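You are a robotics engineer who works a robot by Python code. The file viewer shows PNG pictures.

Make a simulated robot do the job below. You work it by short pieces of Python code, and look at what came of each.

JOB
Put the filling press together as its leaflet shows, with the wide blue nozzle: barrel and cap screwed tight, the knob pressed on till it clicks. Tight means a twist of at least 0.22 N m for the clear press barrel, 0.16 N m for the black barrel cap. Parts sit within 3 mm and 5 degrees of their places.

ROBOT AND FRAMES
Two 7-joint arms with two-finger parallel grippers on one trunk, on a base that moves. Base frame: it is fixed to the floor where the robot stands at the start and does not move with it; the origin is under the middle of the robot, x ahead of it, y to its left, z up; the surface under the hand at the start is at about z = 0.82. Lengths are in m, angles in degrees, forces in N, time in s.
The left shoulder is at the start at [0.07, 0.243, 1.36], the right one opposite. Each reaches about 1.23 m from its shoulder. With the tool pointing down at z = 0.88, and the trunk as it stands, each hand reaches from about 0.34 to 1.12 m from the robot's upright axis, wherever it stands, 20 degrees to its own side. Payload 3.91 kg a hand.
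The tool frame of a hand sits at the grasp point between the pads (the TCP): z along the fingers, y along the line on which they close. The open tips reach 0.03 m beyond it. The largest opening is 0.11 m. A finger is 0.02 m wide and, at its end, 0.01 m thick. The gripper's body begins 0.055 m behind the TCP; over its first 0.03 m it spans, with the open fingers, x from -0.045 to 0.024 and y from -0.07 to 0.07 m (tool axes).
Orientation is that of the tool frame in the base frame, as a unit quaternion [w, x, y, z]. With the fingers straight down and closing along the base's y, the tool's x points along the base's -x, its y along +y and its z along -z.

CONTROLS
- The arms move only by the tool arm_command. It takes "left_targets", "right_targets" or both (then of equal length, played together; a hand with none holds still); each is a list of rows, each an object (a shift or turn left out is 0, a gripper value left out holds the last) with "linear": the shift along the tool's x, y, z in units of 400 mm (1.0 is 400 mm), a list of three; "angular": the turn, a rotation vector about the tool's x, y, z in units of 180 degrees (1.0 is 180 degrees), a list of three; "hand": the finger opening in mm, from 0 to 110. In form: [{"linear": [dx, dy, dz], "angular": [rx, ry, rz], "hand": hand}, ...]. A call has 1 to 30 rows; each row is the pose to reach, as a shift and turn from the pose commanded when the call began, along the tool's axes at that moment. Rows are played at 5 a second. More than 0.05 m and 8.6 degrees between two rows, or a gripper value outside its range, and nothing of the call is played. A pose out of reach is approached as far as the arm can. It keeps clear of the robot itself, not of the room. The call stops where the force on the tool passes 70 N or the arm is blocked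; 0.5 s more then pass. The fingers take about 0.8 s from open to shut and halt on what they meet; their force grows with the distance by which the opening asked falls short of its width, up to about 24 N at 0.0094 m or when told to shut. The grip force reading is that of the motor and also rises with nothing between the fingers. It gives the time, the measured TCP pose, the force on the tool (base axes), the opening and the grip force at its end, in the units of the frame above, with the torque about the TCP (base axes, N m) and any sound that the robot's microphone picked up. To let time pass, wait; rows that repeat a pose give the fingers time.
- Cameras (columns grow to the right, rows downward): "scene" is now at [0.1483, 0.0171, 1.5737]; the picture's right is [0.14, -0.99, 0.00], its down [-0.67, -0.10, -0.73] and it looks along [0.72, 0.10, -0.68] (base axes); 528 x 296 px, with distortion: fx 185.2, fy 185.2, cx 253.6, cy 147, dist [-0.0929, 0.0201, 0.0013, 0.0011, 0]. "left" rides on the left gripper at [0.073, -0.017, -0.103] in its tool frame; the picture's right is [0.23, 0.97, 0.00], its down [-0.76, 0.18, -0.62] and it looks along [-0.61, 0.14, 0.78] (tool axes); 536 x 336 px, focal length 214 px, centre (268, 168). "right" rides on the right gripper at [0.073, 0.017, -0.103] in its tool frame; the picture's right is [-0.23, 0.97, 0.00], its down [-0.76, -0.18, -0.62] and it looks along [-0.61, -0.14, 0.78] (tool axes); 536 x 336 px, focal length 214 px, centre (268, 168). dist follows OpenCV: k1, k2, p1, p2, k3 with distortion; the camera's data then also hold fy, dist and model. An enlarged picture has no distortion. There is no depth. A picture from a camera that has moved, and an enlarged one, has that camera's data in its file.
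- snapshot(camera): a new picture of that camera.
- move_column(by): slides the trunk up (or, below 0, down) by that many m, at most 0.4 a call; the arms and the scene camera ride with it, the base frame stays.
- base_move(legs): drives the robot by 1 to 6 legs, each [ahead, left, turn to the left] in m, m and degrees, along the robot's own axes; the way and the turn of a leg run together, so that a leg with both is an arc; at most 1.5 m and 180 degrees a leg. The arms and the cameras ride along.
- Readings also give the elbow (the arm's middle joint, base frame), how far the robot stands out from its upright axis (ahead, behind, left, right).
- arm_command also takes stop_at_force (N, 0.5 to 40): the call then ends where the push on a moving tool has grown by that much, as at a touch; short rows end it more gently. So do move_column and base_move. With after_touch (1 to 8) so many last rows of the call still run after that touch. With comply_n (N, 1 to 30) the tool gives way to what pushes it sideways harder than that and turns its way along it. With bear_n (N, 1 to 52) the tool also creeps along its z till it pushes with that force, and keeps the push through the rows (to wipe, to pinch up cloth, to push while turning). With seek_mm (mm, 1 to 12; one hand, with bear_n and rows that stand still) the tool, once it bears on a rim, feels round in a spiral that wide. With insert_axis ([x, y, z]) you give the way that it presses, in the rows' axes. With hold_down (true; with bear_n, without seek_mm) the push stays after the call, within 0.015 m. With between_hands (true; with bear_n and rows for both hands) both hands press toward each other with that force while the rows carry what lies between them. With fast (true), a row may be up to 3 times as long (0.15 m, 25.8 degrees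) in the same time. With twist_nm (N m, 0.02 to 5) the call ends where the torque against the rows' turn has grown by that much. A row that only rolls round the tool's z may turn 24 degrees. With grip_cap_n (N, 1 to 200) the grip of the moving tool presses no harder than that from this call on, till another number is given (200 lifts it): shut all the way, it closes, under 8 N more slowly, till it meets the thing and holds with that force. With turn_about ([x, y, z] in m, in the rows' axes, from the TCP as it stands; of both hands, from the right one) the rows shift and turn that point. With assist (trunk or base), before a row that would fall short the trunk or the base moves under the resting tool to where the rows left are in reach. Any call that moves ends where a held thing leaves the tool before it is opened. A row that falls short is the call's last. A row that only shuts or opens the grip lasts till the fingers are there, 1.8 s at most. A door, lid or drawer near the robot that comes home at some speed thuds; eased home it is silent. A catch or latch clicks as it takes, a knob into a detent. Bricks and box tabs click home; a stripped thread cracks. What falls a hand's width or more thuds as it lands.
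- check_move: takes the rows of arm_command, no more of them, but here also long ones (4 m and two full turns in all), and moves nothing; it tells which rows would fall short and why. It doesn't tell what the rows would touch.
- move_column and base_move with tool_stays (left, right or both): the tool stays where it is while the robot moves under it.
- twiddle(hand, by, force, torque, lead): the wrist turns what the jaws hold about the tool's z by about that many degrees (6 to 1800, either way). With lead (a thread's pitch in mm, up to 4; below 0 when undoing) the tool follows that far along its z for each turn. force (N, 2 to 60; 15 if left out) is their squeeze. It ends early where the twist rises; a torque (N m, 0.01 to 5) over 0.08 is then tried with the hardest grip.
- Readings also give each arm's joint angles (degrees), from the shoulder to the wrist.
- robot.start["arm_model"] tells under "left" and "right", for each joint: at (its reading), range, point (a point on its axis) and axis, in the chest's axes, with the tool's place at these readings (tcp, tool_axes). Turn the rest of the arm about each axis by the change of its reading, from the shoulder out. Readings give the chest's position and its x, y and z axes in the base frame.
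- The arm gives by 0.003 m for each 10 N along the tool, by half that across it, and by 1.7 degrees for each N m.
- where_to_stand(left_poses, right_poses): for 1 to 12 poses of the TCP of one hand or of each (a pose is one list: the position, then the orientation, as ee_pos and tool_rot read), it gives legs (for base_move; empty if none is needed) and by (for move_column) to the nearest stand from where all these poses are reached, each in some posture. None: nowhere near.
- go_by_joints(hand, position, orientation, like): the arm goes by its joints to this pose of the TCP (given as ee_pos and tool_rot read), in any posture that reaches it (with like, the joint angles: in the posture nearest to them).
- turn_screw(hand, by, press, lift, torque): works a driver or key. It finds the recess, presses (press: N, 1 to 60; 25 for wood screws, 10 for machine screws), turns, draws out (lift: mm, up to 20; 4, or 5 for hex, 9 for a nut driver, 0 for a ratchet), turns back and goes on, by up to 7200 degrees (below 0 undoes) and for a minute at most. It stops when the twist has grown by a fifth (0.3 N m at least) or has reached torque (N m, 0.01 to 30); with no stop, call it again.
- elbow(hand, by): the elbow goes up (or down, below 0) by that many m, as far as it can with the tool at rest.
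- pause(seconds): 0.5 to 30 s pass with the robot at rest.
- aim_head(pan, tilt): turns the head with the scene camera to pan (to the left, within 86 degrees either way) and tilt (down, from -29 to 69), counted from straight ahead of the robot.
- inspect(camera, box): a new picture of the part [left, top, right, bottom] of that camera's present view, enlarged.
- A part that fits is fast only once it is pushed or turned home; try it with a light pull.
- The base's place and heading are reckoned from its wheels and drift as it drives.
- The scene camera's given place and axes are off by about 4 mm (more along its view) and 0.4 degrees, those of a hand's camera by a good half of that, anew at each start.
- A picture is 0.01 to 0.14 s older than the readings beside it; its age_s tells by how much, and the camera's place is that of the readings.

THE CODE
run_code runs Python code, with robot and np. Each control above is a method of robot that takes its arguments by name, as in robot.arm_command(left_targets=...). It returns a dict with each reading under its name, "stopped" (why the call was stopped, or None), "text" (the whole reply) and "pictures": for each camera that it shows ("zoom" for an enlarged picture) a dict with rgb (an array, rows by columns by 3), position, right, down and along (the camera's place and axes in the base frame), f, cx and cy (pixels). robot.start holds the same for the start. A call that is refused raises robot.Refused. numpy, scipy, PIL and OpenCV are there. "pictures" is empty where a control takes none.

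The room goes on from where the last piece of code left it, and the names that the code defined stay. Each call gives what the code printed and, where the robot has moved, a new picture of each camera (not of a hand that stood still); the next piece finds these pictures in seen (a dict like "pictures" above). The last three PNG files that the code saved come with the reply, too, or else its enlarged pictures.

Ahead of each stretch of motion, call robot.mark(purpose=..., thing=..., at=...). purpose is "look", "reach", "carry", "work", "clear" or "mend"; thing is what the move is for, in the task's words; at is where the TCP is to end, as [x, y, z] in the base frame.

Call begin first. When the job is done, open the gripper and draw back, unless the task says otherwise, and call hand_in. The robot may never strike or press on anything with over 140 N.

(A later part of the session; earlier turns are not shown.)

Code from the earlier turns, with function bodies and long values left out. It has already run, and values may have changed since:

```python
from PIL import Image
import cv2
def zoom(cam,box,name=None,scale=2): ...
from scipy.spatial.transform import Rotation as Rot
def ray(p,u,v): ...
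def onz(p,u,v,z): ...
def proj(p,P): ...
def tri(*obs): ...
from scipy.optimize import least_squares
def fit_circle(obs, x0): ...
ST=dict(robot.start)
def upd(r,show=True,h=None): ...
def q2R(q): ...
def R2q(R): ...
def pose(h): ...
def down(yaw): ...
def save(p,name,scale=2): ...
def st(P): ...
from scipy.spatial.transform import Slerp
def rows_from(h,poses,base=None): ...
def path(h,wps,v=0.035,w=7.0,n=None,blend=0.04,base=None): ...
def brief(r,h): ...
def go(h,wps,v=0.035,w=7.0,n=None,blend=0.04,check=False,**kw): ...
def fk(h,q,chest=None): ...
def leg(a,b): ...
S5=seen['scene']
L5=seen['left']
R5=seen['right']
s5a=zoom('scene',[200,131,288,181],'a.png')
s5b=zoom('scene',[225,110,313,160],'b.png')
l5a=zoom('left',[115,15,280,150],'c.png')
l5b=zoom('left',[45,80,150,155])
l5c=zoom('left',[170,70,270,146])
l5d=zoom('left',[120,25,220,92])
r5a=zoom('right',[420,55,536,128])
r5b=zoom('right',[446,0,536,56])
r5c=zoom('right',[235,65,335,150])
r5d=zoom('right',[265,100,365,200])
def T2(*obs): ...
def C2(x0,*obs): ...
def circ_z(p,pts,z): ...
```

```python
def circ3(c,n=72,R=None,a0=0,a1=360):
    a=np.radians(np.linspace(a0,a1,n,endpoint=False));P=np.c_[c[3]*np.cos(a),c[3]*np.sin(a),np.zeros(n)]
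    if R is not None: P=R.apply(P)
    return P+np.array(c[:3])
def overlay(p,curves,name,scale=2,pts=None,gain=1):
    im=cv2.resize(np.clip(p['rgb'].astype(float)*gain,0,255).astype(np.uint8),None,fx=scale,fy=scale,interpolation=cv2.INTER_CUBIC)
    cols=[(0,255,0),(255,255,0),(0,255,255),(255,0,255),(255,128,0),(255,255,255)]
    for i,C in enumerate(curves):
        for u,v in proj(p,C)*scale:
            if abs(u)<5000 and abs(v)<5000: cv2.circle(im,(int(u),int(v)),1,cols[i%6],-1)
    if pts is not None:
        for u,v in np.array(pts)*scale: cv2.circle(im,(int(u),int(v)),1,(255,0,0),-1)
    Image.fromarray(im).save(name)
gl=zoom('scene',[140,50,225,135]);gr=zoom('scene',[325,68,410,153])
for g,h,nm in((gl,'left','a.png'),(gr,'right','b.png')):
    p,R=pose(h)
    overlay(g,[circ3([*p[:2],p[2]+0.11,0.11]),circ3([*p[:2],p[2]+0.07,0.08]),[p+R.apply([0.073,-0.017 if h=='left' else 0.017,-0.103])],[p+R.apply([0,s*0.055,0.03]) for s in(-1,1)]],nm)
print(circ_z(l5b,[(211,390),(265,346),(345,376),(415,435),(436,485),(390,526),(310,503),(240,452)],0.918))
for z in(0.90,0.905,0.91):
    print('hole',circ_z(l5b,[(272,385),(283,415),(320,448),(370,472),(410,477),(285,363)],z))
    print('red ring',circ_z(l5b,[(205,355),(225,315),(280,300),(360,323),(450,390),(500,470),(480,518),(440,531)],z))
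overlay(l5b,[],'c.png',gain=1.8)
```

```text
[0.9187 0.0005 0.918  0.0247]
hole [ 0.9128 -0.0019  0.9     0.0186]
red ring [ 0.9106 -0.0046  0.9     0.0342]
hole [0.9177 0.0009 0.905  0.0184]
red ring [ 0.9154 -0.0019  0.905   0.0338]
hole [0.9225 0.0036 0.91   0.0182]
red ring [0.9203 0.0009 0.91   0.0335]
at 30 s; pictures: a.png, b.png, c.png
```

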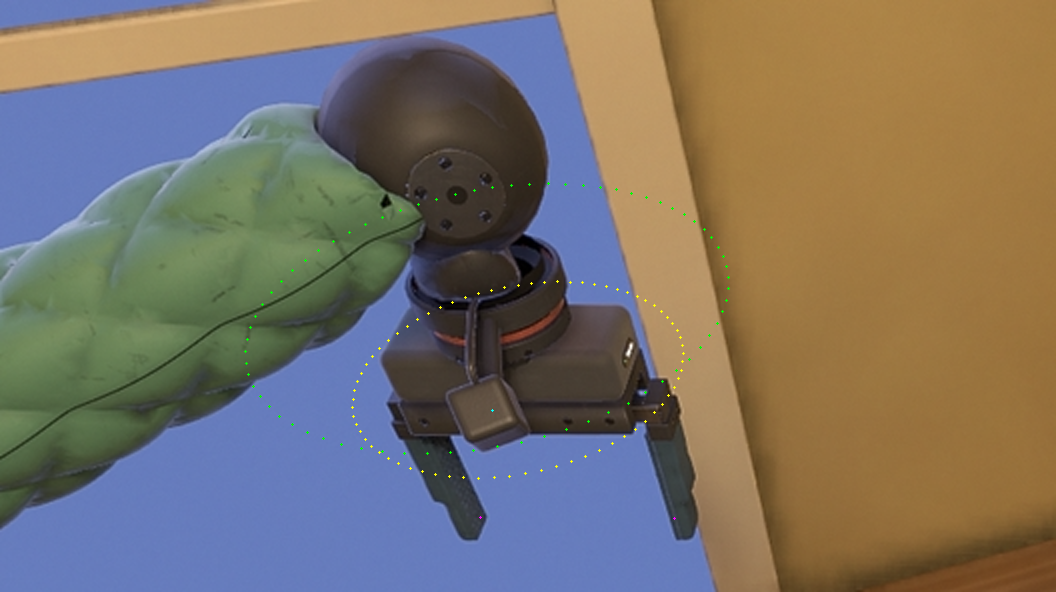

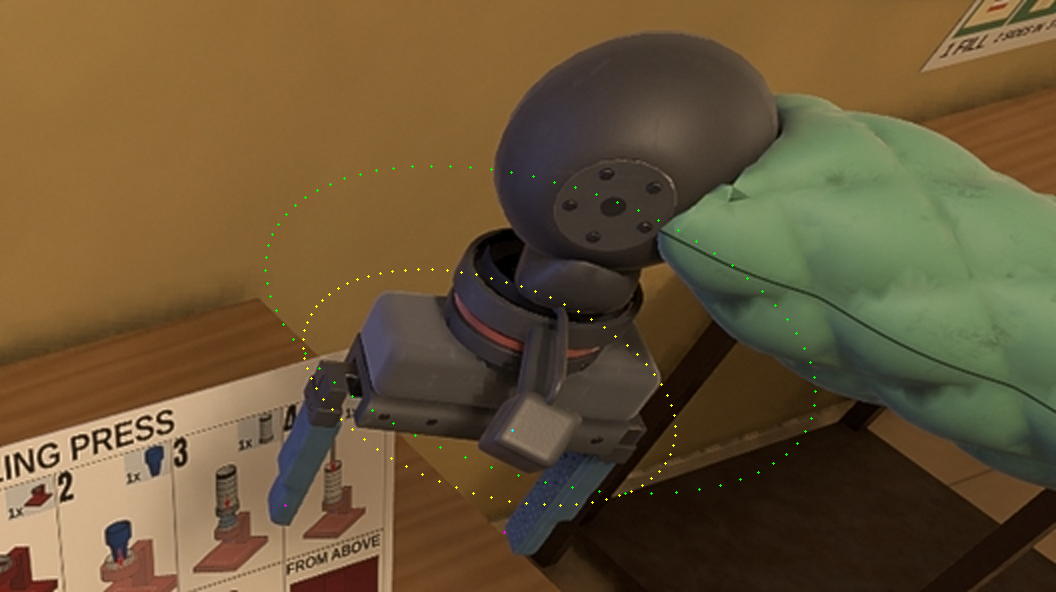

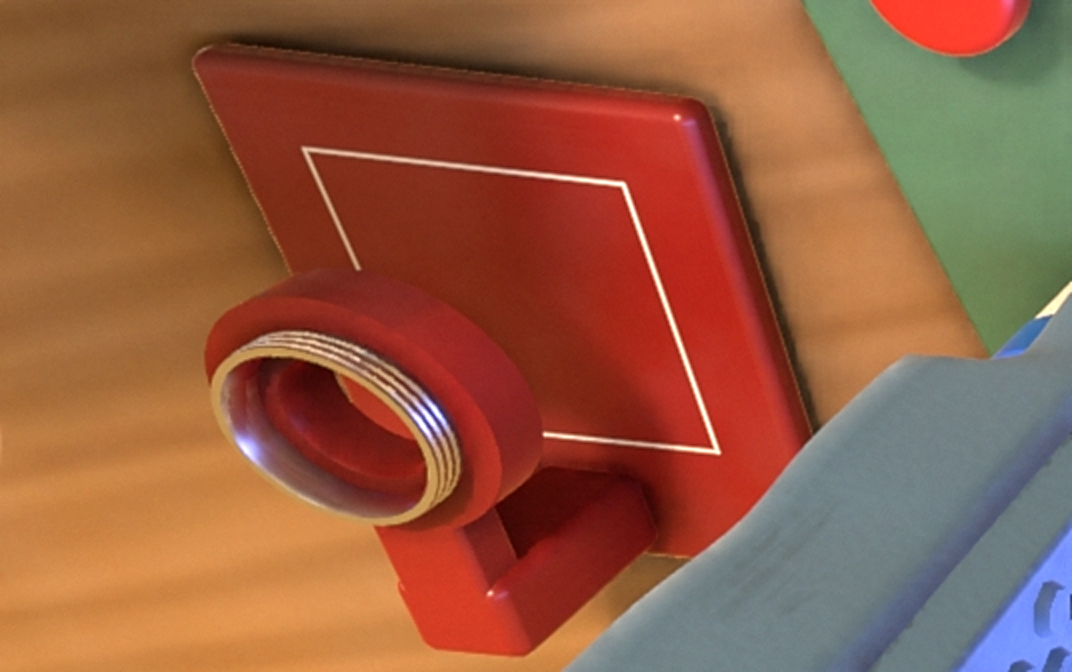

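```python
robot.mark(purpose='reach',thing='wide blue nozzle',at=[1.096,0.001,0.907])
r=go('left',[([1.096,0.002,1.06],down(-95),64),([1.096,0.002,0.975],down(-95),64)],blend=0.08)
print(ST['chest position'])
```

```text
left t 34.1 pos [1.0958 0.0042 0.9767] yaw -94.9 z-axis [ 0.0001  0.0028 -1.    ] F [0.4, 0.6, -0.2] T [-0.02, -0.02, -0.01] w 0.0638 gf 0.0 
  q [55.8, 19.4, -70.1, 74.9, 57.2, -87.5, 56.4] elb [1.5269, 0.2771, 1.2138] stopped: None
  > left joints allow a turn about the tool's z of: [230.0, -150.0]
  > stops so far: 1
[1.2332, 0.8394, 1.4951]
at 34 s; pictures: scene, left
```

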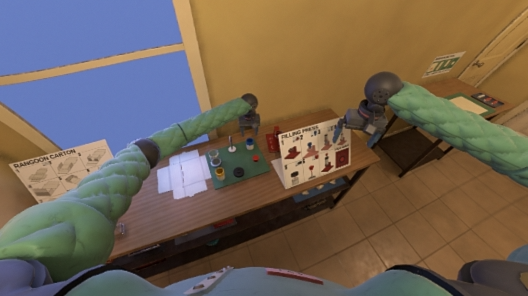

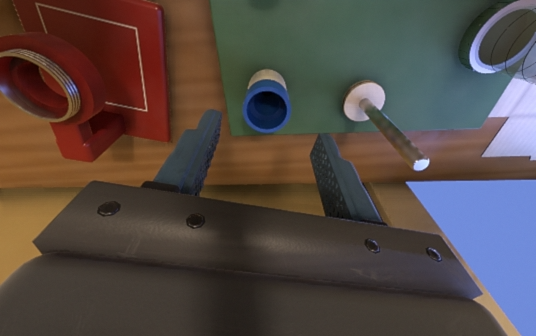

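```python
def lz(box,name=None,cam='left'):
    p=zoom(cam,box,name);p['cam']=cam;p['tool']=pose('left');p['w']=ST['left_width'];return p
for p in(l5a,l5b,l5c,l5d,L5): p['cam']='left'
for p in(s5a,s5b,S5,gl,gr): p['cam']='scene'
for p in(r5a,r5b,R5): p['cam']='right'
L6=seen['left'];L6['cam']='left'
l6a=lz([190,60,350,160],'a.png');l6b=lz([0,0,180,135],'b.png');l6c=lz([320,72,460,180],'c.png')
s6=lz([210,108,298,158],cam='scene');r6=lz([420,55,536,150],cam='right')
p,R=pose('left');print(R.inv().apply(L6['position']-p),R.inv().apply([L6['right'],L6['down'],L6['along']]))
```

```text
[ 0.0741 -0.0167 -0.1034] [[ 0.2245  0.9745 -0.0009]
 [-0.7614  0.1749 -0.6244]
 [-0.6082  0.1408  0.7812]]
at 34 s; pictures: a.png, b.png, c.png
```

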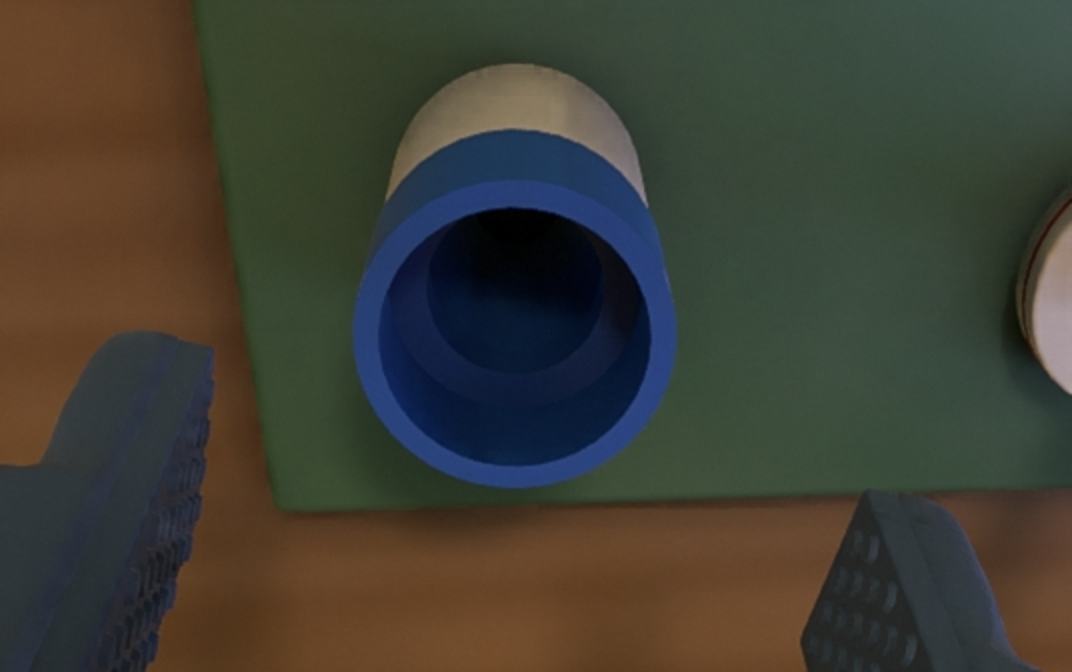

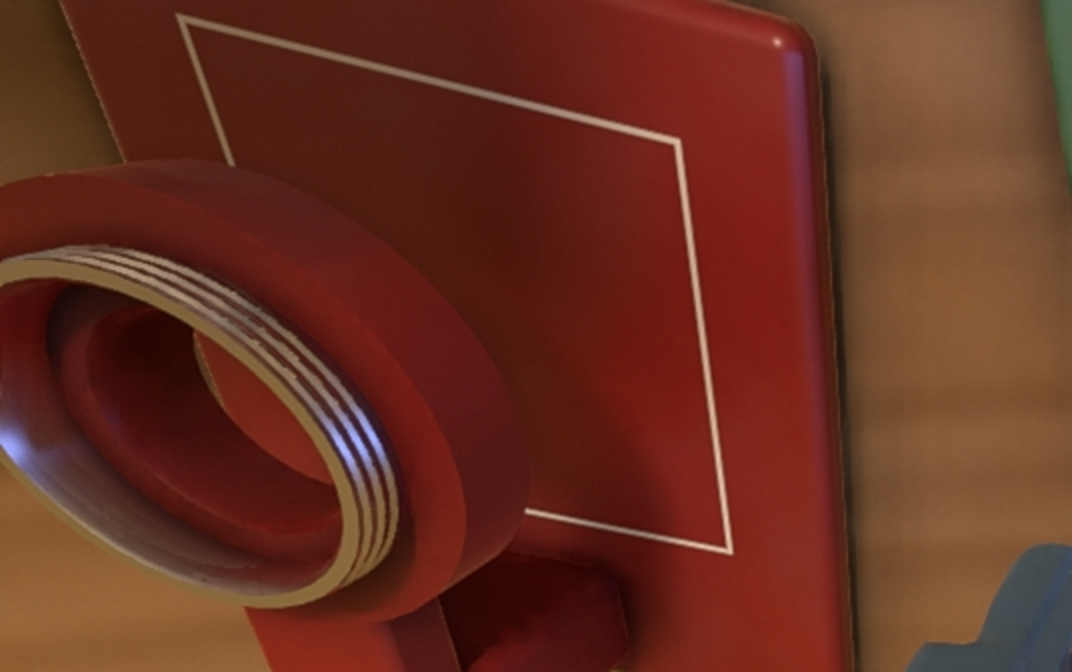

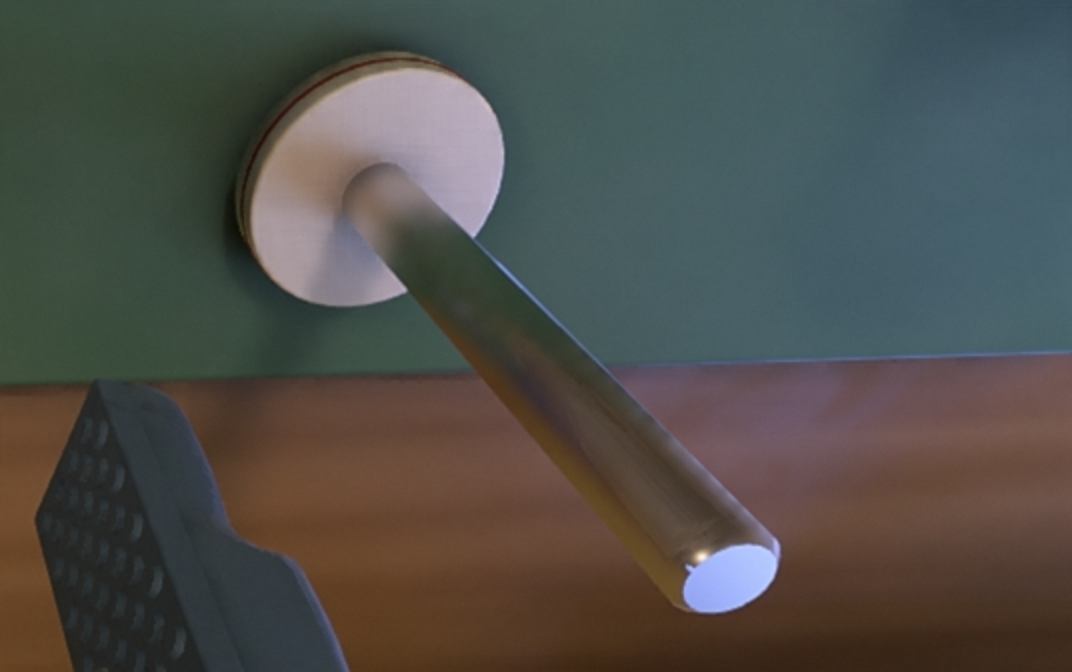

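```python
from scipy.ndimage import map_coordinates,gaussian_filter
def edge_pts(p,seed,z,rng=2.5,n=90,thr=0.6,minmag=2.0,arc=None):
    c=circ_z(p,seed,z) if not isinstance(seed,np.ndarray) else seed
    im=gaussian_filter(p['rgb'].astype(float),(0.7,0.7,0));H,W=im.shape[:2]
    for it in range(2):
        kw={} if arc is None else dict(a0=arc[0],a1=arc[1])
        U=proj(p,circ3(c,n,**kw));U2=proj(p,circ3(c,n,a0=(kw.get('a0',0))+0.5,a1=kw.get('a1',360)+0.5))
        Tn=U2-U;Tn/=np.linalg.norm(Tn,axis=1)[:,None];N=np.c_[-Tn[:,1],Tn[:,0]]
        out=[];ss=np.arange(-rng-.5,rng+.51,0.1)
        for u,nn in zip(U,N):
            if not(4<u[0]<W-4 and 4<u[1]<H-4): continue
            Q=u+ss[:,None]*nn
            prof=np.stack([map_coordinates(im[...,k],[Q[:,1]-.5,Q[:,0]-.5],order=1) for k in range(3)],1)
            g=np.linalg.norm(prof[10:]-prof[:-10],axis=1);k=g.argmax()
            if 0<k<len(g)-1 and g[k]>minmag: out.append(Q[k+5])
        out=np.array(out);P=np.array([onz(p,u,v,z)[:2] for u,v in out])
        px=np.linalg.norm(np.array(c[:3])-p['position'])/p['f']
        s=least_squares(lambda x:(np.linalg.norm(P-x[:2],axis=1)-x[2])/px,[c[0],c[1],c[3]],loss='cauchy',f_scale=0.3,x_scale=1e-3)
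        c=np.r_[s.x[:2],z,s.x[2]];keep=np.abs(s.fun)<thr;rng=min(rng,1.5)
    return out[keep],c
OBS=[] # (pic, name, pts)
INIT={}
def addc(p,name,seed,z,auto=True,**kw):
    if auto: pts,c=edge_pts(p,seed,z,**kw)
    else: pts,c=np.array(seed)/2,circ_z(p,seed,z)
    if len(pts)>24: pts=pts[np.linspace(0,len(pts)-1,24).astype(int)]
    OBS.append((p,name,pts));INIT.setdefault(name,c);print(name,c,len(pts));return pts
def addp(p,name,u,v,z):
    OBS.append((p,name,np.array([[u/2,v/2]])));INIT.setdefault(name,onz(p,u/2,v/2,z))
addc(l6a,'blue',[(355,335),(515,180),(677,335),(515,488)],0.886)
addc(s5a,'blue',[(560,110),(603,78),(646,110),(603,143)],0.886)
addc(r5a,'blue',[(345,562),(400,505),(480,482),(529,522),(495,590),(425,635)],0.886)
addc(l6b,'ring',[(20,262),(110,269),(220,327),(320,425),(360,525),(330,592),(270,608),(150,567),(40,497)],0.918)
addc(l5b,'ring',[(211,390),(265,346),(345,376),(415,435),(436,485),(390,526),(310,503),(240,452)],0.918)
addc(l6c,'disc',[(250,220),(300,110),(410,68),(504,150),(480,230),(345,306)],0.836)
addc(l5c,'disc',[(330,415),(390,357),(484,438),(425,497)],0.836)
addc(r5a,'disc',[(686,290),(745,190),(860,146),(901,190),(735,329),(820,298)],0.836)
addc(s5a,'disc',[(353,215),(397,250),(440,213),(415,181)],0.836)
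addc(l6c,'rod',[(683,592),(745,544),(777,565),(712,612)],0.949)
addc(l5c,'rod',[(280,628),(298,614),(319,633),(301,647)],0.949)
for nm,ob in dict(sq0=[(l5b,304,149),(l6b,179,16)],sq1=[(l5b,625,184),(l6b,678,141),(s5b,569,451)],sq2=[(l5b,718,452),(l6b,730,551),(s5b,540,332)]).items():
    for p,u,v in ob: addp(p,nm,u,v,0.833)
CAMP=np.array([0.074,-0.0167,-0.1033]);CAMR=Rot.from_matrix(np.array([[0.2265,0.974,0.001],[-0.7619,0.1778,-0.6228],[-0.6069,0.1402,0.7824]]).T)
FING=[(l6a,868,490,1,0.0638/2),(l6a,801,640,-1,0.0638/2),(l6a,213,349,1,-0.0638/2),(l5c,226,298,1,-0.1102/2),(l5c,228,537,-1,-0.1102/2),(l6c,97,380,1,0.0638/2),(l6c,35,519,-1,0.0638/2)]
def camRT(p): return np.array([p['right'],p['down'],p['along']]).T,np.array(p['position'])
def fix(p,d=None):
    if d is None: d=CAL[p['cam']]
    Rm,t=camRT(p);q=dict(p);q['position']=t+Rm@d[:3];M=Rm@Rot.from_rotvec(d[3:]).as_matrix()
    q['right'],q['down'],q['along']=M.T;return q
def bundle(use_f=True,vert=(('rod','disc'),),verbose=True):
    names=[n for n in INIT if any(o[1]==n for o in OBS)];cams=['left','scene','right']
    vk=lambda p:(p['cam'],)+tuple(np.round(p['position'],4))
    views=sorted({vk(o[0]) for o in OBS})
    idx={};x0=[]
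    for k,v in [(c,np.zeros(6)) for c in cams]+[(v,np.zeros(6)) for v in views]+[(n,INIT[n]) for n in names]+[('fing',[0.008,0.0,0.03])]:
        idx[k]=slice(len(x0),len(x0)+len(v));x0+=list(v)
    def res(x,rep=False):
        r=[]
        for c in cams: r+=list(x[idx[c]]/(np.r_[[0.004]*3,[0.007]*3]*(1 if c=='scene' else 0.6)))
        for v in views: r+=list(x[idx[v]]/np.r_[[0.0006]*3,[0.0015]*3])
        for p,n,pts in OBS:
            q=fix(p,x[idx[p['cam']]]+x[idx[vk(p)]]);c=x[idx[n]]
            if len(c)==3: e=(proj(q,c)[0]-pts[0])/0.6
            else:
                Rm,t=camRT(q);D=np.c_[(pts[:,0]-q['cx'])/q['f'],(pts[:,1]-q['cy'])/q['f'],np.ones(len(pts))]@Rm.T
                k=(c[2]-t[2])/D[:,2];P=t+D*k[:,None]
                e=(np.linalg.norm(P[:,:2]-c[:2],axis=1)-c[3])/(k/q['f'])/(0.35*np.sqrt(len(pts)/3))
            if rep and np.linalg.norm(e)>2.5: print('  big',n,vk(p),round(np.linalg.norm(e),2))
            r+=list(e)
        a,dw,zt=x[idx['fing']];r+=[(a-0.008)/0.003,dw/0.0005,(zt-0.03)/0.001]
        if use_f:
            for p,u,v,sx,y in FING:
                q=dict(p);q['position']=CAMP;q['right'],q['down'],q['along']=CAMR.as_matrix().T
                q=fix(q,x[idx['left']]);e=(proj(q,[sx*a,y+np.sign(y)*dw,zt])[0]-[u/2,v/2])/1.5;r+=list(e)
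                if rep and np.linalg.norm(e)>2: print('  finger',e)
        return np.array(r)
    s=least_squares(res,np.array(x0),x_scale=1e-3);res(s.x,True)
    sd=np.sqrt(np.diag(np.linalg.pinv(s.jac.T@s.jac)))
    global CAL,EST,VIEW
    CAL={c:s.x[idx[c]] for c in cams};EST={n:s.x[idx[n]] for n in names};VIEW={v:s.x[idx[v]] for v in views}
    print('cost',round(2*s.cost,1))
    if verbose:
        for k in cams+names+['fing']: print(k,s.x[idx[k]],'sd',np.round(sd[idx[k]]*1e3,1))
bundle(False);bundle(True)
```

```text
blue [ 1.0965 -0.0052  0.886   0.0231] 24
blue [1.0958 0.0022 0.886  0.0218] 24
blue [ 1.0966 -0.0042  0.886   0.022 ] 24
ring [0.9199 0.0013 0.918  0.0253] 24
ring [ 0.918  -0.0005  0.918   0.0246] 24
disc [ 1.2113 -0.0011  0.836   0.0231] 24
disc [ 1.2012 -0.0021  0.836   0.0225] 24
disc [ 1.2073 -0.0013  0.836   0.0221] 24
disc [1.2045 0.0057 0.836  0.022 ] 24
rod [ 1.2175 -0.0048  0.949   0.0054] 24
rod [ 1.1998 -0.0038  0.949   0.0049] 24
  big ring ('left', np.float64(1.3581), np.float64(0.2522), np.float64(1.3618)) 3.3
  big sq0 ('left', np.float64(1.3581), np.float64(0.2522), np.float64(1.3618)) 3.3
cost 84.5
left [ 0.0002 -0.0017  0.004  -0.0022  0.0033 -0.003 ] sd [1.8 1.9 1.9 2.5 2.1 2.6]
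scene [-0.002  -0.0028 -0.0057  0.0033 -0.0002  0.009 ] sd [3.4 3.4 2.7 3.5 3.5 3.2]
right [-0.0014  0.0011 -0.0016  0.0006  0.0039  0.0019] sd [2.  1.9 2.1 3.1 3.1 3. ]
blue [ 1.0971 -0.0028  0.8916  0.022 ] sd [1.9 2.1 2.2 0.1]
ring [0.9299 0.0029 0.9233 0.024 ] sd [2.3 2.1 2.5 0.2]
disc [1.2064 0.0018 0.8441 0.022 ] sd [2.  2.  2.2 0.1]
rod [1.2062 0.0025 0.9578 0.0049] sd [1.9 2.  2.1 0. ]
sq0 [0.8816 0.0431 0.8338] sd [2.5 2.2 2.9]
sq1 [0.9654 0.0362 0.8331] sd [2.1 2.1 2.5]
sq2 [ 0.959  -0.0478  0.834 ] sd [2.3 2.3 2.8]
fing [0.008 0.    0.03 ] sd [3.  0.5 1. ]
  big ring ('left', np.float64(1.3581), np.float64(0.2522), np.float64(1.3618)) 3.3
  big sq0 ('left', np.float64(1.3581), np.float64(0.2522), np.float64(1.3618)) 3.35
cost 91.7
left [-0.0015 -0.0016  0.0048 -0.0026  0.0027 -0.0027] sd [0.3 0.6 1.2 2.3 2.  1.7]
scene [-0.0017 -0.003  -0.0049  0.0036  0.0008  0.0094] sd [3.4 3.4 2.5 3.3 3.3 2.9]
right [-0.0018  0.0016 -0.0011  0.0001  0.0027  0.0024] sd [1.7 1.7 2.  3.  2.8 2.8]
blue [ 1.0954 -0.0037  0.8911  0.022 ] sd [0.6 0.9 1.6 0.1]
ring [0.9283 0.0022 0.9229 0.024 ] sd [1.4 1.1 1.9 0.2]
disc [1.2047 0.0009 0.8436 0.022 ] sd [0.7 1.  1.5 0.1]
rod [1.2045 0.0016 0.9573 0.0049] sd [0.6 0.8 1.4 0. ]
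sq0 [0.88   0.0423 0.8334] sd [1.7 1.1 2.4]
sq1 [0.9637 0.0353 0.8325] sd [1.  1.  1.9]
sq2 [ 0.9572 -0.0487  0.8334] sd [1.2 1.4 2.2]
fing [0.0096 0.0009 0.0299] sd [0.1 0.3 0.9]
at 34 s; pictures: none, as the robot has not moved
```

```python
addc(s5b,'ring',[(596,280),(607,257),(645,243),(680,252),(695,270),(605,301),(630,312)],0.918,auto=False)
def fix(p,d=None):
    if d is None: d=CAL[p['cam']]
    Rm,t=camRT(p);q=dict(p);q['position']=t+Rm@d[:3];M=Rm@Rot.from_rotvec(d[3:6]).as_matrix()
    if len(d)>6: q['f']=p['f']*(1+d[6])
    q['right'],q['down'],q['along']=M.T;return q
vk=lambda p:(p['cam'],)+tuple(float(a) for a in np.round(p['position'],4))
CONS=[lambda g:(g('ring')[:2]-(g('sq0')[:2]+g('sq2')[:2])/2)/0.0003,lambda g:(g('rod')[:2]-g('disc')[:2])/0.0002,lambda g:np.array([g('sq0')[2]-g('sq1')[2],g('sq2')[2]-g('sq1')[2]])/0.0001]
def bundle(use_f=True,verbose=True,fs=0.005,vs=(0.0006,0.0015),only=None):
    names=[n for n in INIT if any(o[1]==n for o in OBS)];cams=['left','scene','right']
    views=sorted({vk(o[0]) for o in OBS})
    idx={};x0=[]
    for k,v in [(c,np.zeros(7)) for c in cams]+[(v,np.zeros(6)) for v in views]+[(n,INIT[n]) for n in names]+[('fing',[0.008,0.0,0.03])]:
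        idx[k]=slice(len(x0),len(x0)+len(v));x0+=list(v)
    def res(x,rep=False):
        r=[]
        for c in cams: r+=list(x[idx[c]]/np.r_[np.r_[[0.004]*3,[0.007]*3]*(1 if c=='scene' else 0.6),fs])
        for v in views: r+=list(x[idx[v]]/np.r_[[vs[0]]*3,[vs[1]]*3])
        for p,n,pts in OBS:
            q=fix(p,x[idx[p['cam']]]+np.r_[x[idx[vk(p)]],0]);c=x[idx[n]]
            if len(c)==3: e=(proj(q,c)[0]-pts[0])/0.6
            else:
                Rm,t=camRT(q);D=np.c_[(pts[:,0]-q['cx'])/q['f'],(pts[:,1]-q['cy'])/q['f'],np.ones(len(pts))]@Rm.T
                k=(c[2]-t[2])/D[:,2];P=t+D*k[:,None]
                e=(np.linalg.norm(P[:,:2]-c[:2],axis=1)-c[3])/(k/q['f'])/(0.5*np.sqrt(len(pts)/3))
            if rep and np.linalg.norm(e)>2.0: print('  big',n,vk(p),round(np.linalg.norm(e),2))
            r+=list(e)
        for f in CONS: r+=list(f(lambda n:x[idx[n]]))
        a,dw,zt=x[idx['fing']];r+=[(a-0.01)/0.001,dw/0.0007,(zt-0.03)/0.001]
        if use_f:
            for p,u,v,sx,y in FING:
                q=dict(p);q['position']=CAMP;q['right'],q['down'],q['along']=CAMR.as_matrix().T
                q=fix(q,x[idx['left']]);e=(proj(q,[sx*a,y+np.sign(y)*dw,zt])[0]-[u/2,v/2])/1.5;r+=list(e)
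                if rep and np.linalg.norm(e)>2: print('  finger',e)
        return np.array(r)
    s=least_squares(res,np.array(x0),x_scale=1e-3,max_nfev=8);res(s.x,True)
    sd=np.sqrt(np.diag(np.linalg.pinv(s.jac.T@s.jac)))
    global CAL,EST,VIEW
    CAL={c:s.x[idx[c]] for c in cams};EST={n:s.x[idx[n]] for n in names};VIEW={v:s.x[idx[v]] for v in views}
    print('cost',round(2*s.cost,1))
    if verbose:
        for k in (only or cams+names+['fing']+views): print(k,s.x[idx[k]],'sd',np.round(sd[idx[k]]*1e3,1))
bundle(fs=0.01)
for i,nm in((3,'a.png'),(4,'b.png')):
    p=OBS[i][0];overlay(fix(p,CAL['left']+np.r_[VIEW[vk(p)],0]),[circ3(EST['ring']),[EST['sq%d'%k] for k in range(3)]],nm,pts=OBS[i][2])
```

```text
ring [0.9235 0.0093 0.918  0.0255] 7
  big ring ('left', 1.0855, 0.0792, 1.0803) 3.03
  big ring ('left', 1.3581, 0.2522, 1.3618) 5.2
  big sq0 ('left', 1.3581, 0.2522, 1.3618) 3.12
  big sq0 ('left', 1.0855, 0.0792, 1.0803) 2.31
  big sq1 ('left', 1.3581, 0.2522, 1.3618) 2.51
  big sq2 ('left', 1.3581, 0.2522, 1.3618) 2.04
  big ring ('scene', 1.2138, 0.7147, 1.6976) 3.28
cost 116.1
left [-0.0013 -0.0006  0.0028  0.0027  0.0021 -0.0023  0.007 ] sd [0.3 0.6 1.4 2.  2.  1.7 4.1]
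scene [ 0.0004 -0.0037 -0.0005  0.0026 -0.001   0.0089 -0.0015] sd [3.3 3.3 3.8 3.3 3.3 2.8 4.5]
right [-0.0009  0.0012 -0.0004  0.0002  0.0014  0.002  -0.0039] sd [1.9 1.8 2.2 3.1 3.5 2.9 6.8]
blue [ 1.0956 -0.0023  0.8918  0.0219] sd [0.6 1.  1.7 0.1]
ring [ 0.9201 -0.001   0.9151  0.025 ] sd [1.1 1.1 1.7 0.1]
disc [1.2044 0.0026 0.8446 0.0219] sd [0.6 0.9 1.6 0.1]
rod [1.2044 0.0027 0.958  0.0048] sd [0.6 0.9 1.5 0.1]
sq0 [0.8812 0.0441 0.8352] sd [1.3 1.1 1.9]
sq1 [0.9651 0.0374 0.8352] sd [1.  1.  1.9]
sq2 [ 0.9586 -0.0462  0.8352] sd [1.1 1.2 1.9]
fing [0.0097 0.0012 0.0299] sd [0.1 0.4 0.9]
('left', 1.0855, 0.0792, 1.0803) [-0.     -0.0001 -0.0002  0.0009  0.0028 -0.0028] sd [0.6 0.5 0.6 1.3 1.3 1.1]
('left', 1.3581, 0.2522, 1.3618) [ 0.0001 -0.      0.0002 -0.0004 -0.0023  0.0025] sd [0.6 0.5 0.6 1.2 1.3 1.1]
('right', 0.8417, 0.4345, 1.3539) [-0.0001  0.0001 -0.      0.      0.0002  0.0003] sd [0.6 0.6 0.6 1.5 1.5 1.5]
('scene', 1.2138, 0.7147, 1.6976) [ 0.     -0.0001 -0.      0.0001 -0.      0.0004] sd [0.6 0.6 0.6 1.5 1.5 1.5]
at 34 s; pictures: a.png, b.png
```

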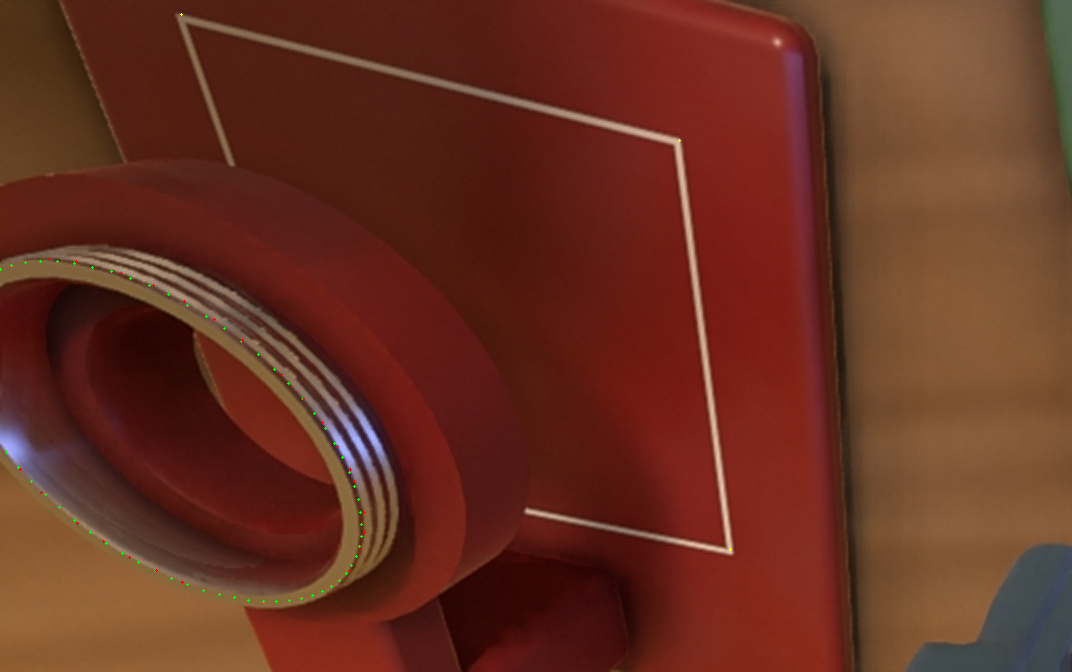

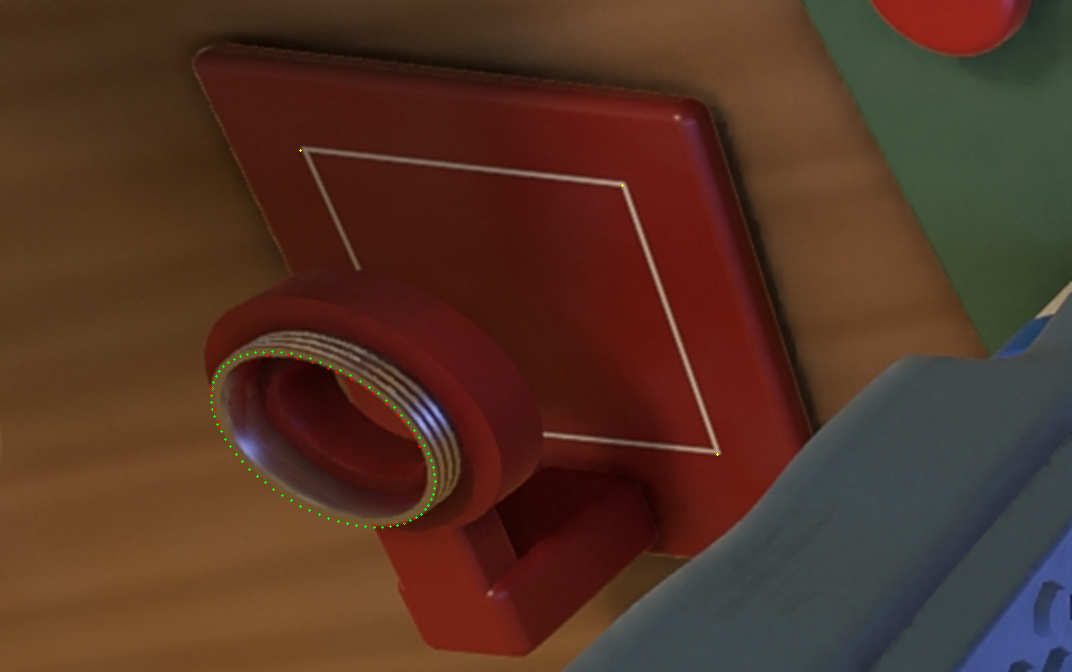

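```python
OBS[3]=(l6b,'ring',np.array([(20,260),(110,267),(220,325),(320,423),(360,525),(330,592),(270,608),(150,569),(40,499)])/2)
OBS[4]=(l5b,'ring',np.array([(211,390),(265,346),(345,371),(415,432),(438,485),(390,525),(310,502),(240,451)])/2)
bundle(fs=0.003,only=['left','blue','ring','disc','rod'])
def height_on(p,c,r,u,v):
    # height at which pixel (2x) meets the near side of an upright cylinder
    o,d=ray(p,u/2,v/2);a=d[:2]@d[:2];b=2*d[:2]@(o[:2]-c[:2]);cc=(o[:2]-c[:2])@(o[:2]-c[:2])-r*r
    return (o+d*(-b-np.sqrt(b*b-4*a*cc))/(2*a))[2]
def fv(p): return fix(p,CAL[p['cam']]+np.r_[VIEW.get(vk(p),np.zeros(6)),0])
b=EST['blue'];print('collar bottom',height_on(fv(l6a),b,b[3],515,129),height_on(fv(s5a),b,b[3],605,171),'cup bottom',height_on(fv(s5a),b,b[3],606,219))
r=go('left',[([b[0],b[1],0.945],down(-95),64),([b[0],b[1],0.911],down(-95),64)],v=0.02)
l7a=lz([200,75,360,175],'a.png');r7=lz([420,55,536,150],'b.png',cam='right');l7b=lz([300,40,536,200],'c.png')
```

```text
big ring ('left', 1.0855, 0.0792, 1.0803) 4.42
  big ring ('left', 1.3581, 0.2522, 1.3618) 6.09
  big ring ('scene', 1.2138, 0.7147, 1.6976) 2.85
cost 89.3
left [-0.001  -0.0006  0.0033  0.0022  0.0002 -0.003   0.0008] sd [0.3 0.6 1.3 1.9 2.  1.7 2.4]
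blue [ 1.095  -0.002   0.8926  0.0219] sd [0.6 1.  1.7 0.1]
ring [0.9207 0.0004 0.9175 0.0252] sd [1.  1.1 1.7 0.1]
disc [1.2037 0.0026 0.8452 0.0219] sd [0.6 0.9 1.6 0.1]
rod [1.2037 0.0026 0.9584 0.0048] sd [0.6 0.9 1.4 0.1]
collar bottom 0.8707689454096657 0.8722651013751718 cup bottom 0.834217264015015
left t 35.6 pos [ 1.0958 -0.0022  0.9104] yaw -94.9 z-axis [-0.0012  0.0043 -1.    ] F [0.3, 0.1, -1.3] T [0.04, -0.02, 0.03] w 0.0638 gf 0.0 
  q [53.3, 16.9, -70.7, 68.0, 55.0, -82.7, 53.3] elb [1.5012, 0.2898, 1.1913] stopped: None
  > left joints allow a turn about the tool's z of: [230.0, -150.0]
  > stops so far: 1
at 36 s; pictures: scene, left, a.png, b.png, c.png
```

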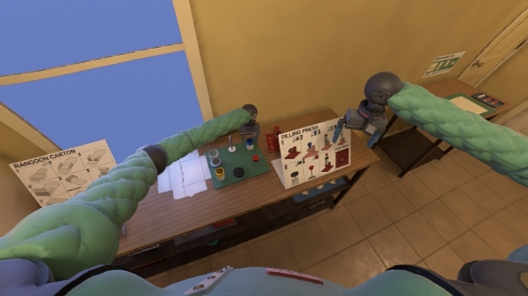

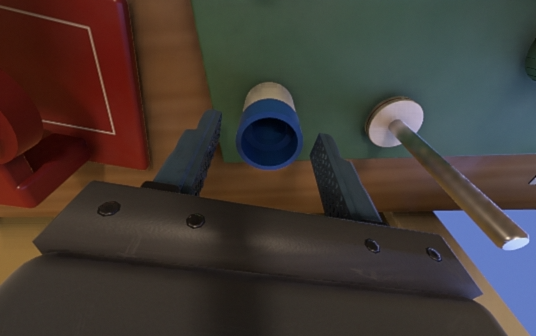

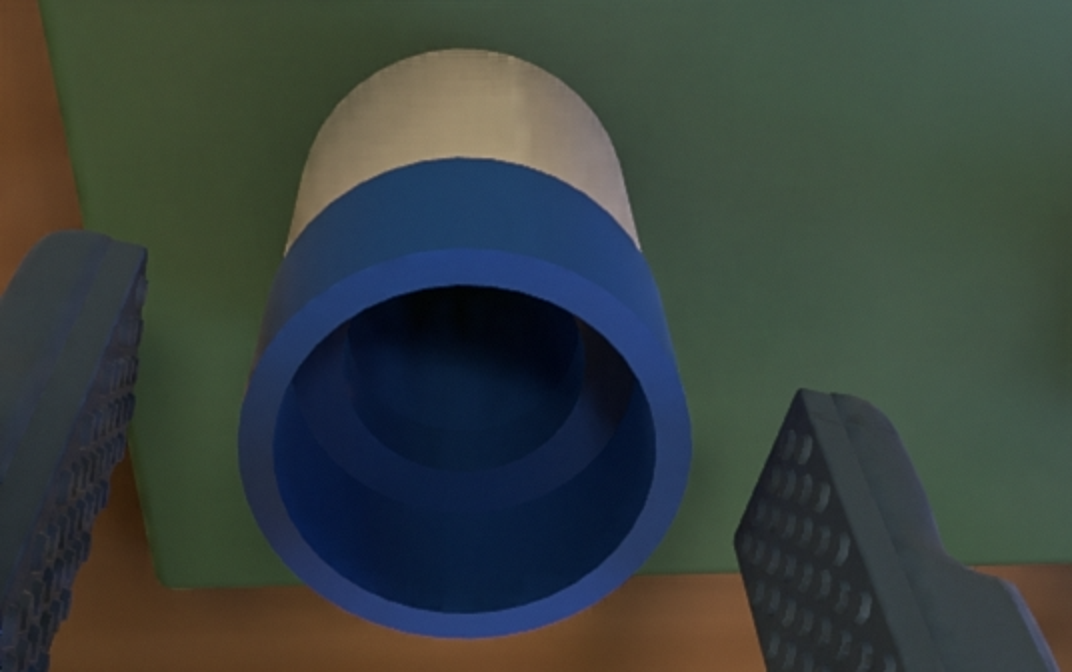

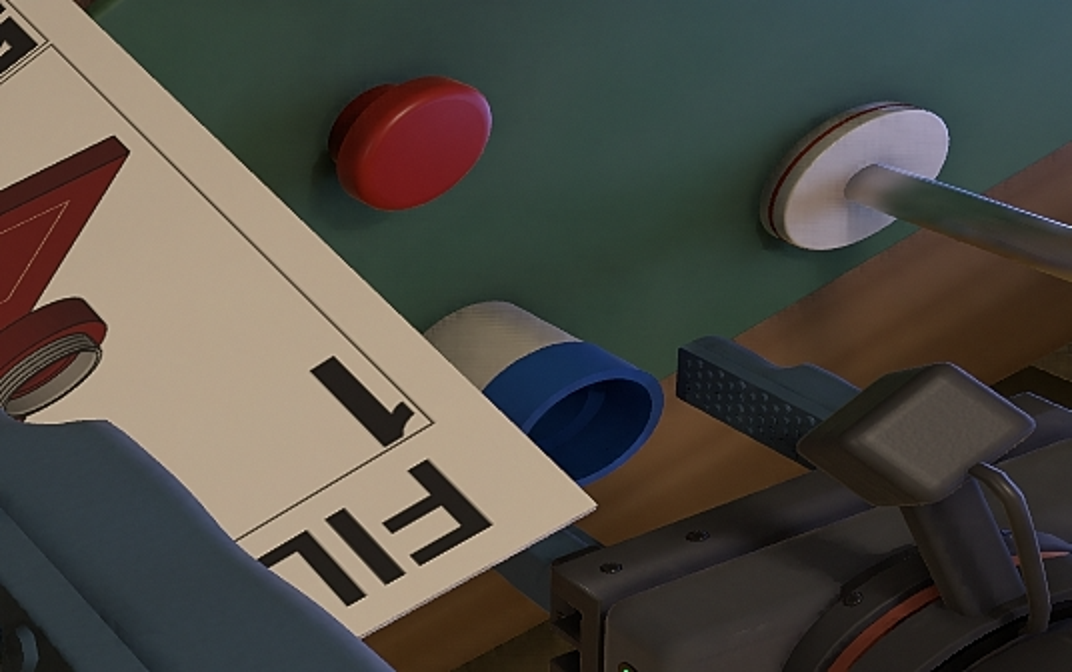

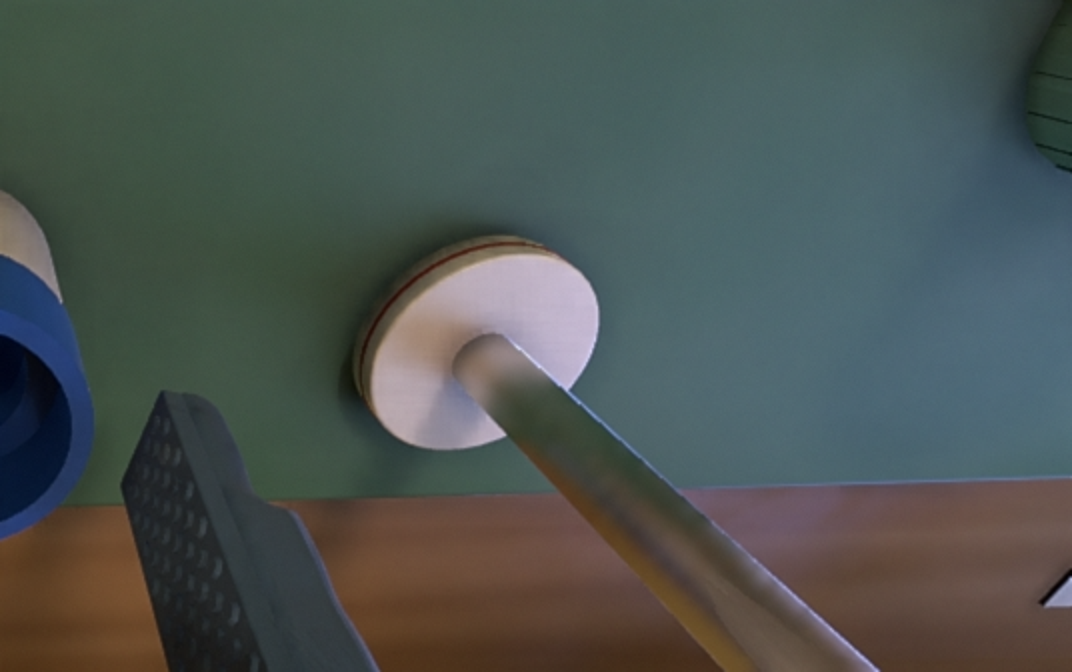

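```python
addc(l7a,'blue',[(238,440),(465,249),(692,440),(465,638)],0.891,rng=1.5)
addc(l7b,'disc',[(370,380),(420,295),(525,253),(599,320),(575,385),(450,450)],0.844,rng=1.5)
l7c=lz([446,200,536,256]);l7d=lz([0,0,180,160]);save(l7c,'a.png');save(l7d,'b.png')
bundle(fs=0.003,only=['left','right','blue','ring','disc','rod','sq1'])
def tool_of(p):
    # tool pose that belongs to a left picture, with the view's correction
    q=fix(p,np.r_[VIEW.get(vk(p),np.zeros(6)),0]);Rm,t=camRT(q);R=Rot.from_matrix(Rm)*CAMR.inv();return t-R.apply(CAMP),R
tp,tR=tool_of(l7a);print(tp,pose('left')[0],'nozzle in tool',tR.inv().apply(EST['blue'][:3]-tp))
print(proj(fv(r7),[tp+tR.apply([s*0.0097,0.033,0.03]) for s in(1,-1)])*2, circ_z(fv(r7),[(530,433),(570,390),(625,372),(663,402),(640,450),(585,483)],EST['blue'][2]))
```

```text
blue [ 1.0957 -0.0037  0.891   0.0226] 24
disc [1.2064 0.0016 0.844  0.0223] 24
  big ring ('left', 1.0855, 0.0792, 1.0803) 4.42
  big ring ('left', 1.3581, 0.2522, 1.3618) 6.11
  big ring ('scene', 1.2138, 0.7147, 1.6976) 2.86
cost 94.3
left [-0.001  -0.0006  0.0033  0.002   0.0005 -0.0028  0.0008] sd [0.3 0.6 1.3 1.8 1.8 1.6 2.4]
right [-0.0005  0.0013 -0.0007 -0.0011  0.0017  0.001  -0.0006] sd [1.8 1.7 2.1 3.  3.  2.7 2.9]
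blue [ 1.0948 -0.0025  0.892   0.0219] sd [0.5 0.9 1.5 0.1]
ring [ 0.9202 -0.0001  0.9169  0.0252] sd [0.9 1.  1.6 0.1]
disc [1.2035 0.0021 0.8443 0.0219] sd [0.5 0.8 1.5 0.1]
rod [1.2035 0.0021 0.9578 0.0048] sd [0.5 0.8 1.4 0.1]
sq1 [0.9652 0.0379 0.8379] sd [0.7 0.9 1.7]
[ 1.0945 -0.0025  0.9106] [ 1.0958 -0.0022  0.9104] nozzle in tool [0.     0.0002 0.0186]
[[670.9278 342.8975]
 [668.3098 392.5521]] [ 1.0983 -0.0057  0.892   0.0203]
at 36 s; pictures: a.png, b.png
```

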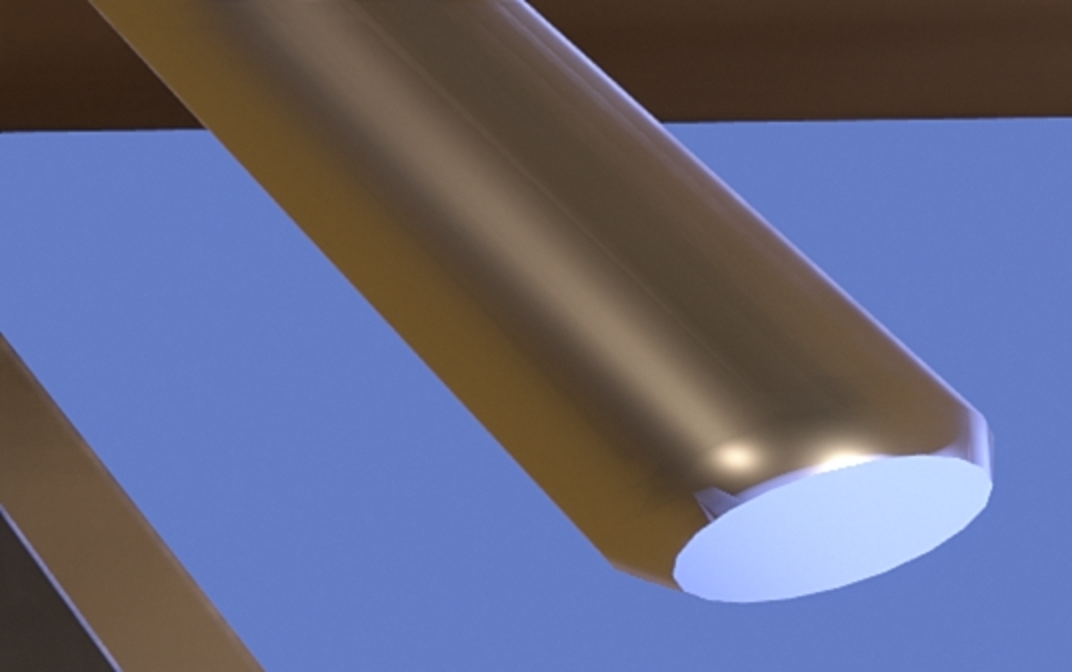

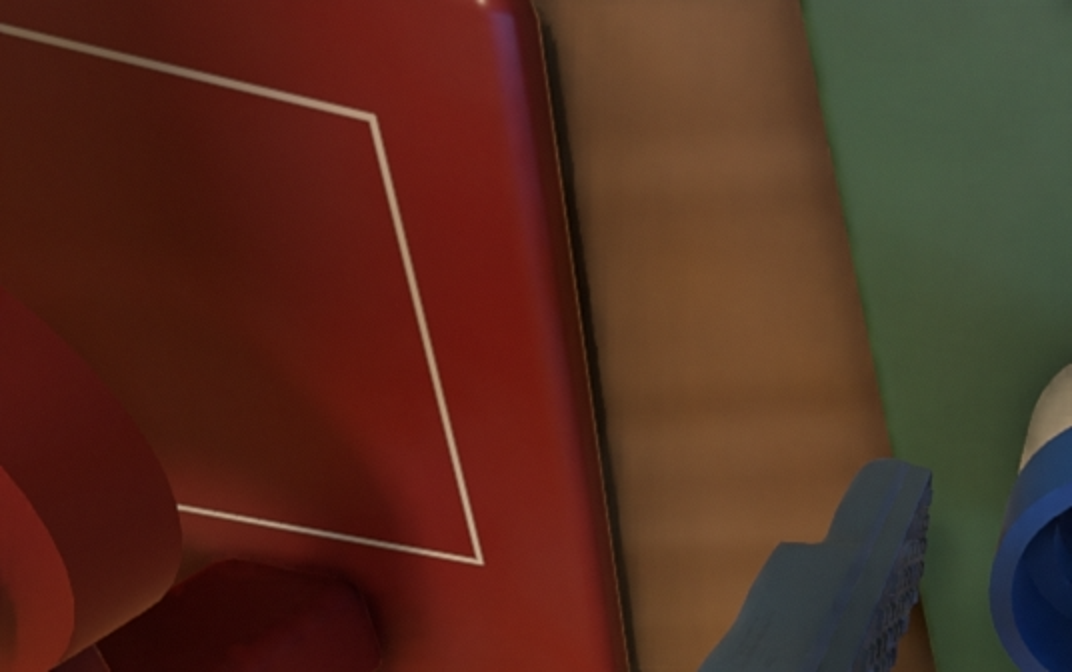

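```python
addp(l7d,'sq1',373,118,0.837);addp(l7d,'sq2',481,562,0.837)
addc(l7c,'rod',[(674,572),(750,502),(925,455),(992,484),(900,563),(745,602)],0.958,rng=1.5)
def step(h,d,g=None,n=1,R=None,**kw):
    p,R0=pose(h);sl=Slerp([0,1],Rot.concatenate([R0,R if R is not None else R0]))
    rows=rows_from(h,[(p+np.array(d)*(i+1)/n,sl((i+1)/n),g) for i in range(n)])
    r=upd(robot.arm_command(**{h+'_targets':rows},**kw),False);brief(r,h);return r
def grip(h,g,**kw):
    r=upd(robot.arm_command(**{h+'_targets':[{'hand':g}]},**kw),False);brief(r,h);return r
r=upd(robot.arm_command(left_targets=[{'linear':[0,0,-0.002/0.4],'hand':52},{'linear':[0,0,-0.002/0.4],'hand':34}]),False);brief(r,'left')
l8=lz([200,75,360,175],'a.png')
if 0.038<ST['left_width']<0.046:
    robot.mark(purpose='carry',thing='wide blue nozzle',at=[0.92,0.0,0.947])
    p,R=pose('left')
    r=go('left',[([p[0],p[1],1.02],R),([0.9205,0.0,1.015],down(-100))],v=0.028,blend=0.045)
    l9=lz([190,50,350,175],'b.png');s9=lz([235,100,323,150],'c.png',cam='scene')
```

```text
rod [1.2097 0.0001 0.958  0.005 ] 24
left t 36.3 pos [ 1.0958 -0.0026  0.9122] yaw -94.9 z-axis [-0.0014  0.0015 -1.    ] F [0.2, 0.1, 0.8] T [-0.02, -0.01, 0.02] w 0.0424 gf 19.6 
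  q [53.4, 17.0, -70.7, 68.2, 54.9, -82.8, 53.4] elb [1.5037, 0.2924, 1.1899] stopped: None
  > left joints allow a turn about the tool's z of: [230.0, -150.0]
  > stops so far: 1
left t 39.3 pos [ 0.92   -0.0004  1.0159] yaw -100.1 z-axis [ 0.0039 -0.0046 -1.    ] F [-1.3, -0.2, -0.5] T [-0.02, -0.01, 0.03] w 0.0424 gf 19.0 
  q [61.3, 1.9, -70.6, 57.9, 55.9, -88.3, 52.4] elb [1.3568, 0.2662, 1.2472] stopped: None
  > left joints allow a turn about the tool's z of: [220.0, -140.0]
  > stops so far: 1
at 39 s; pictures: scene, left, a.png, b.png, c.png
```

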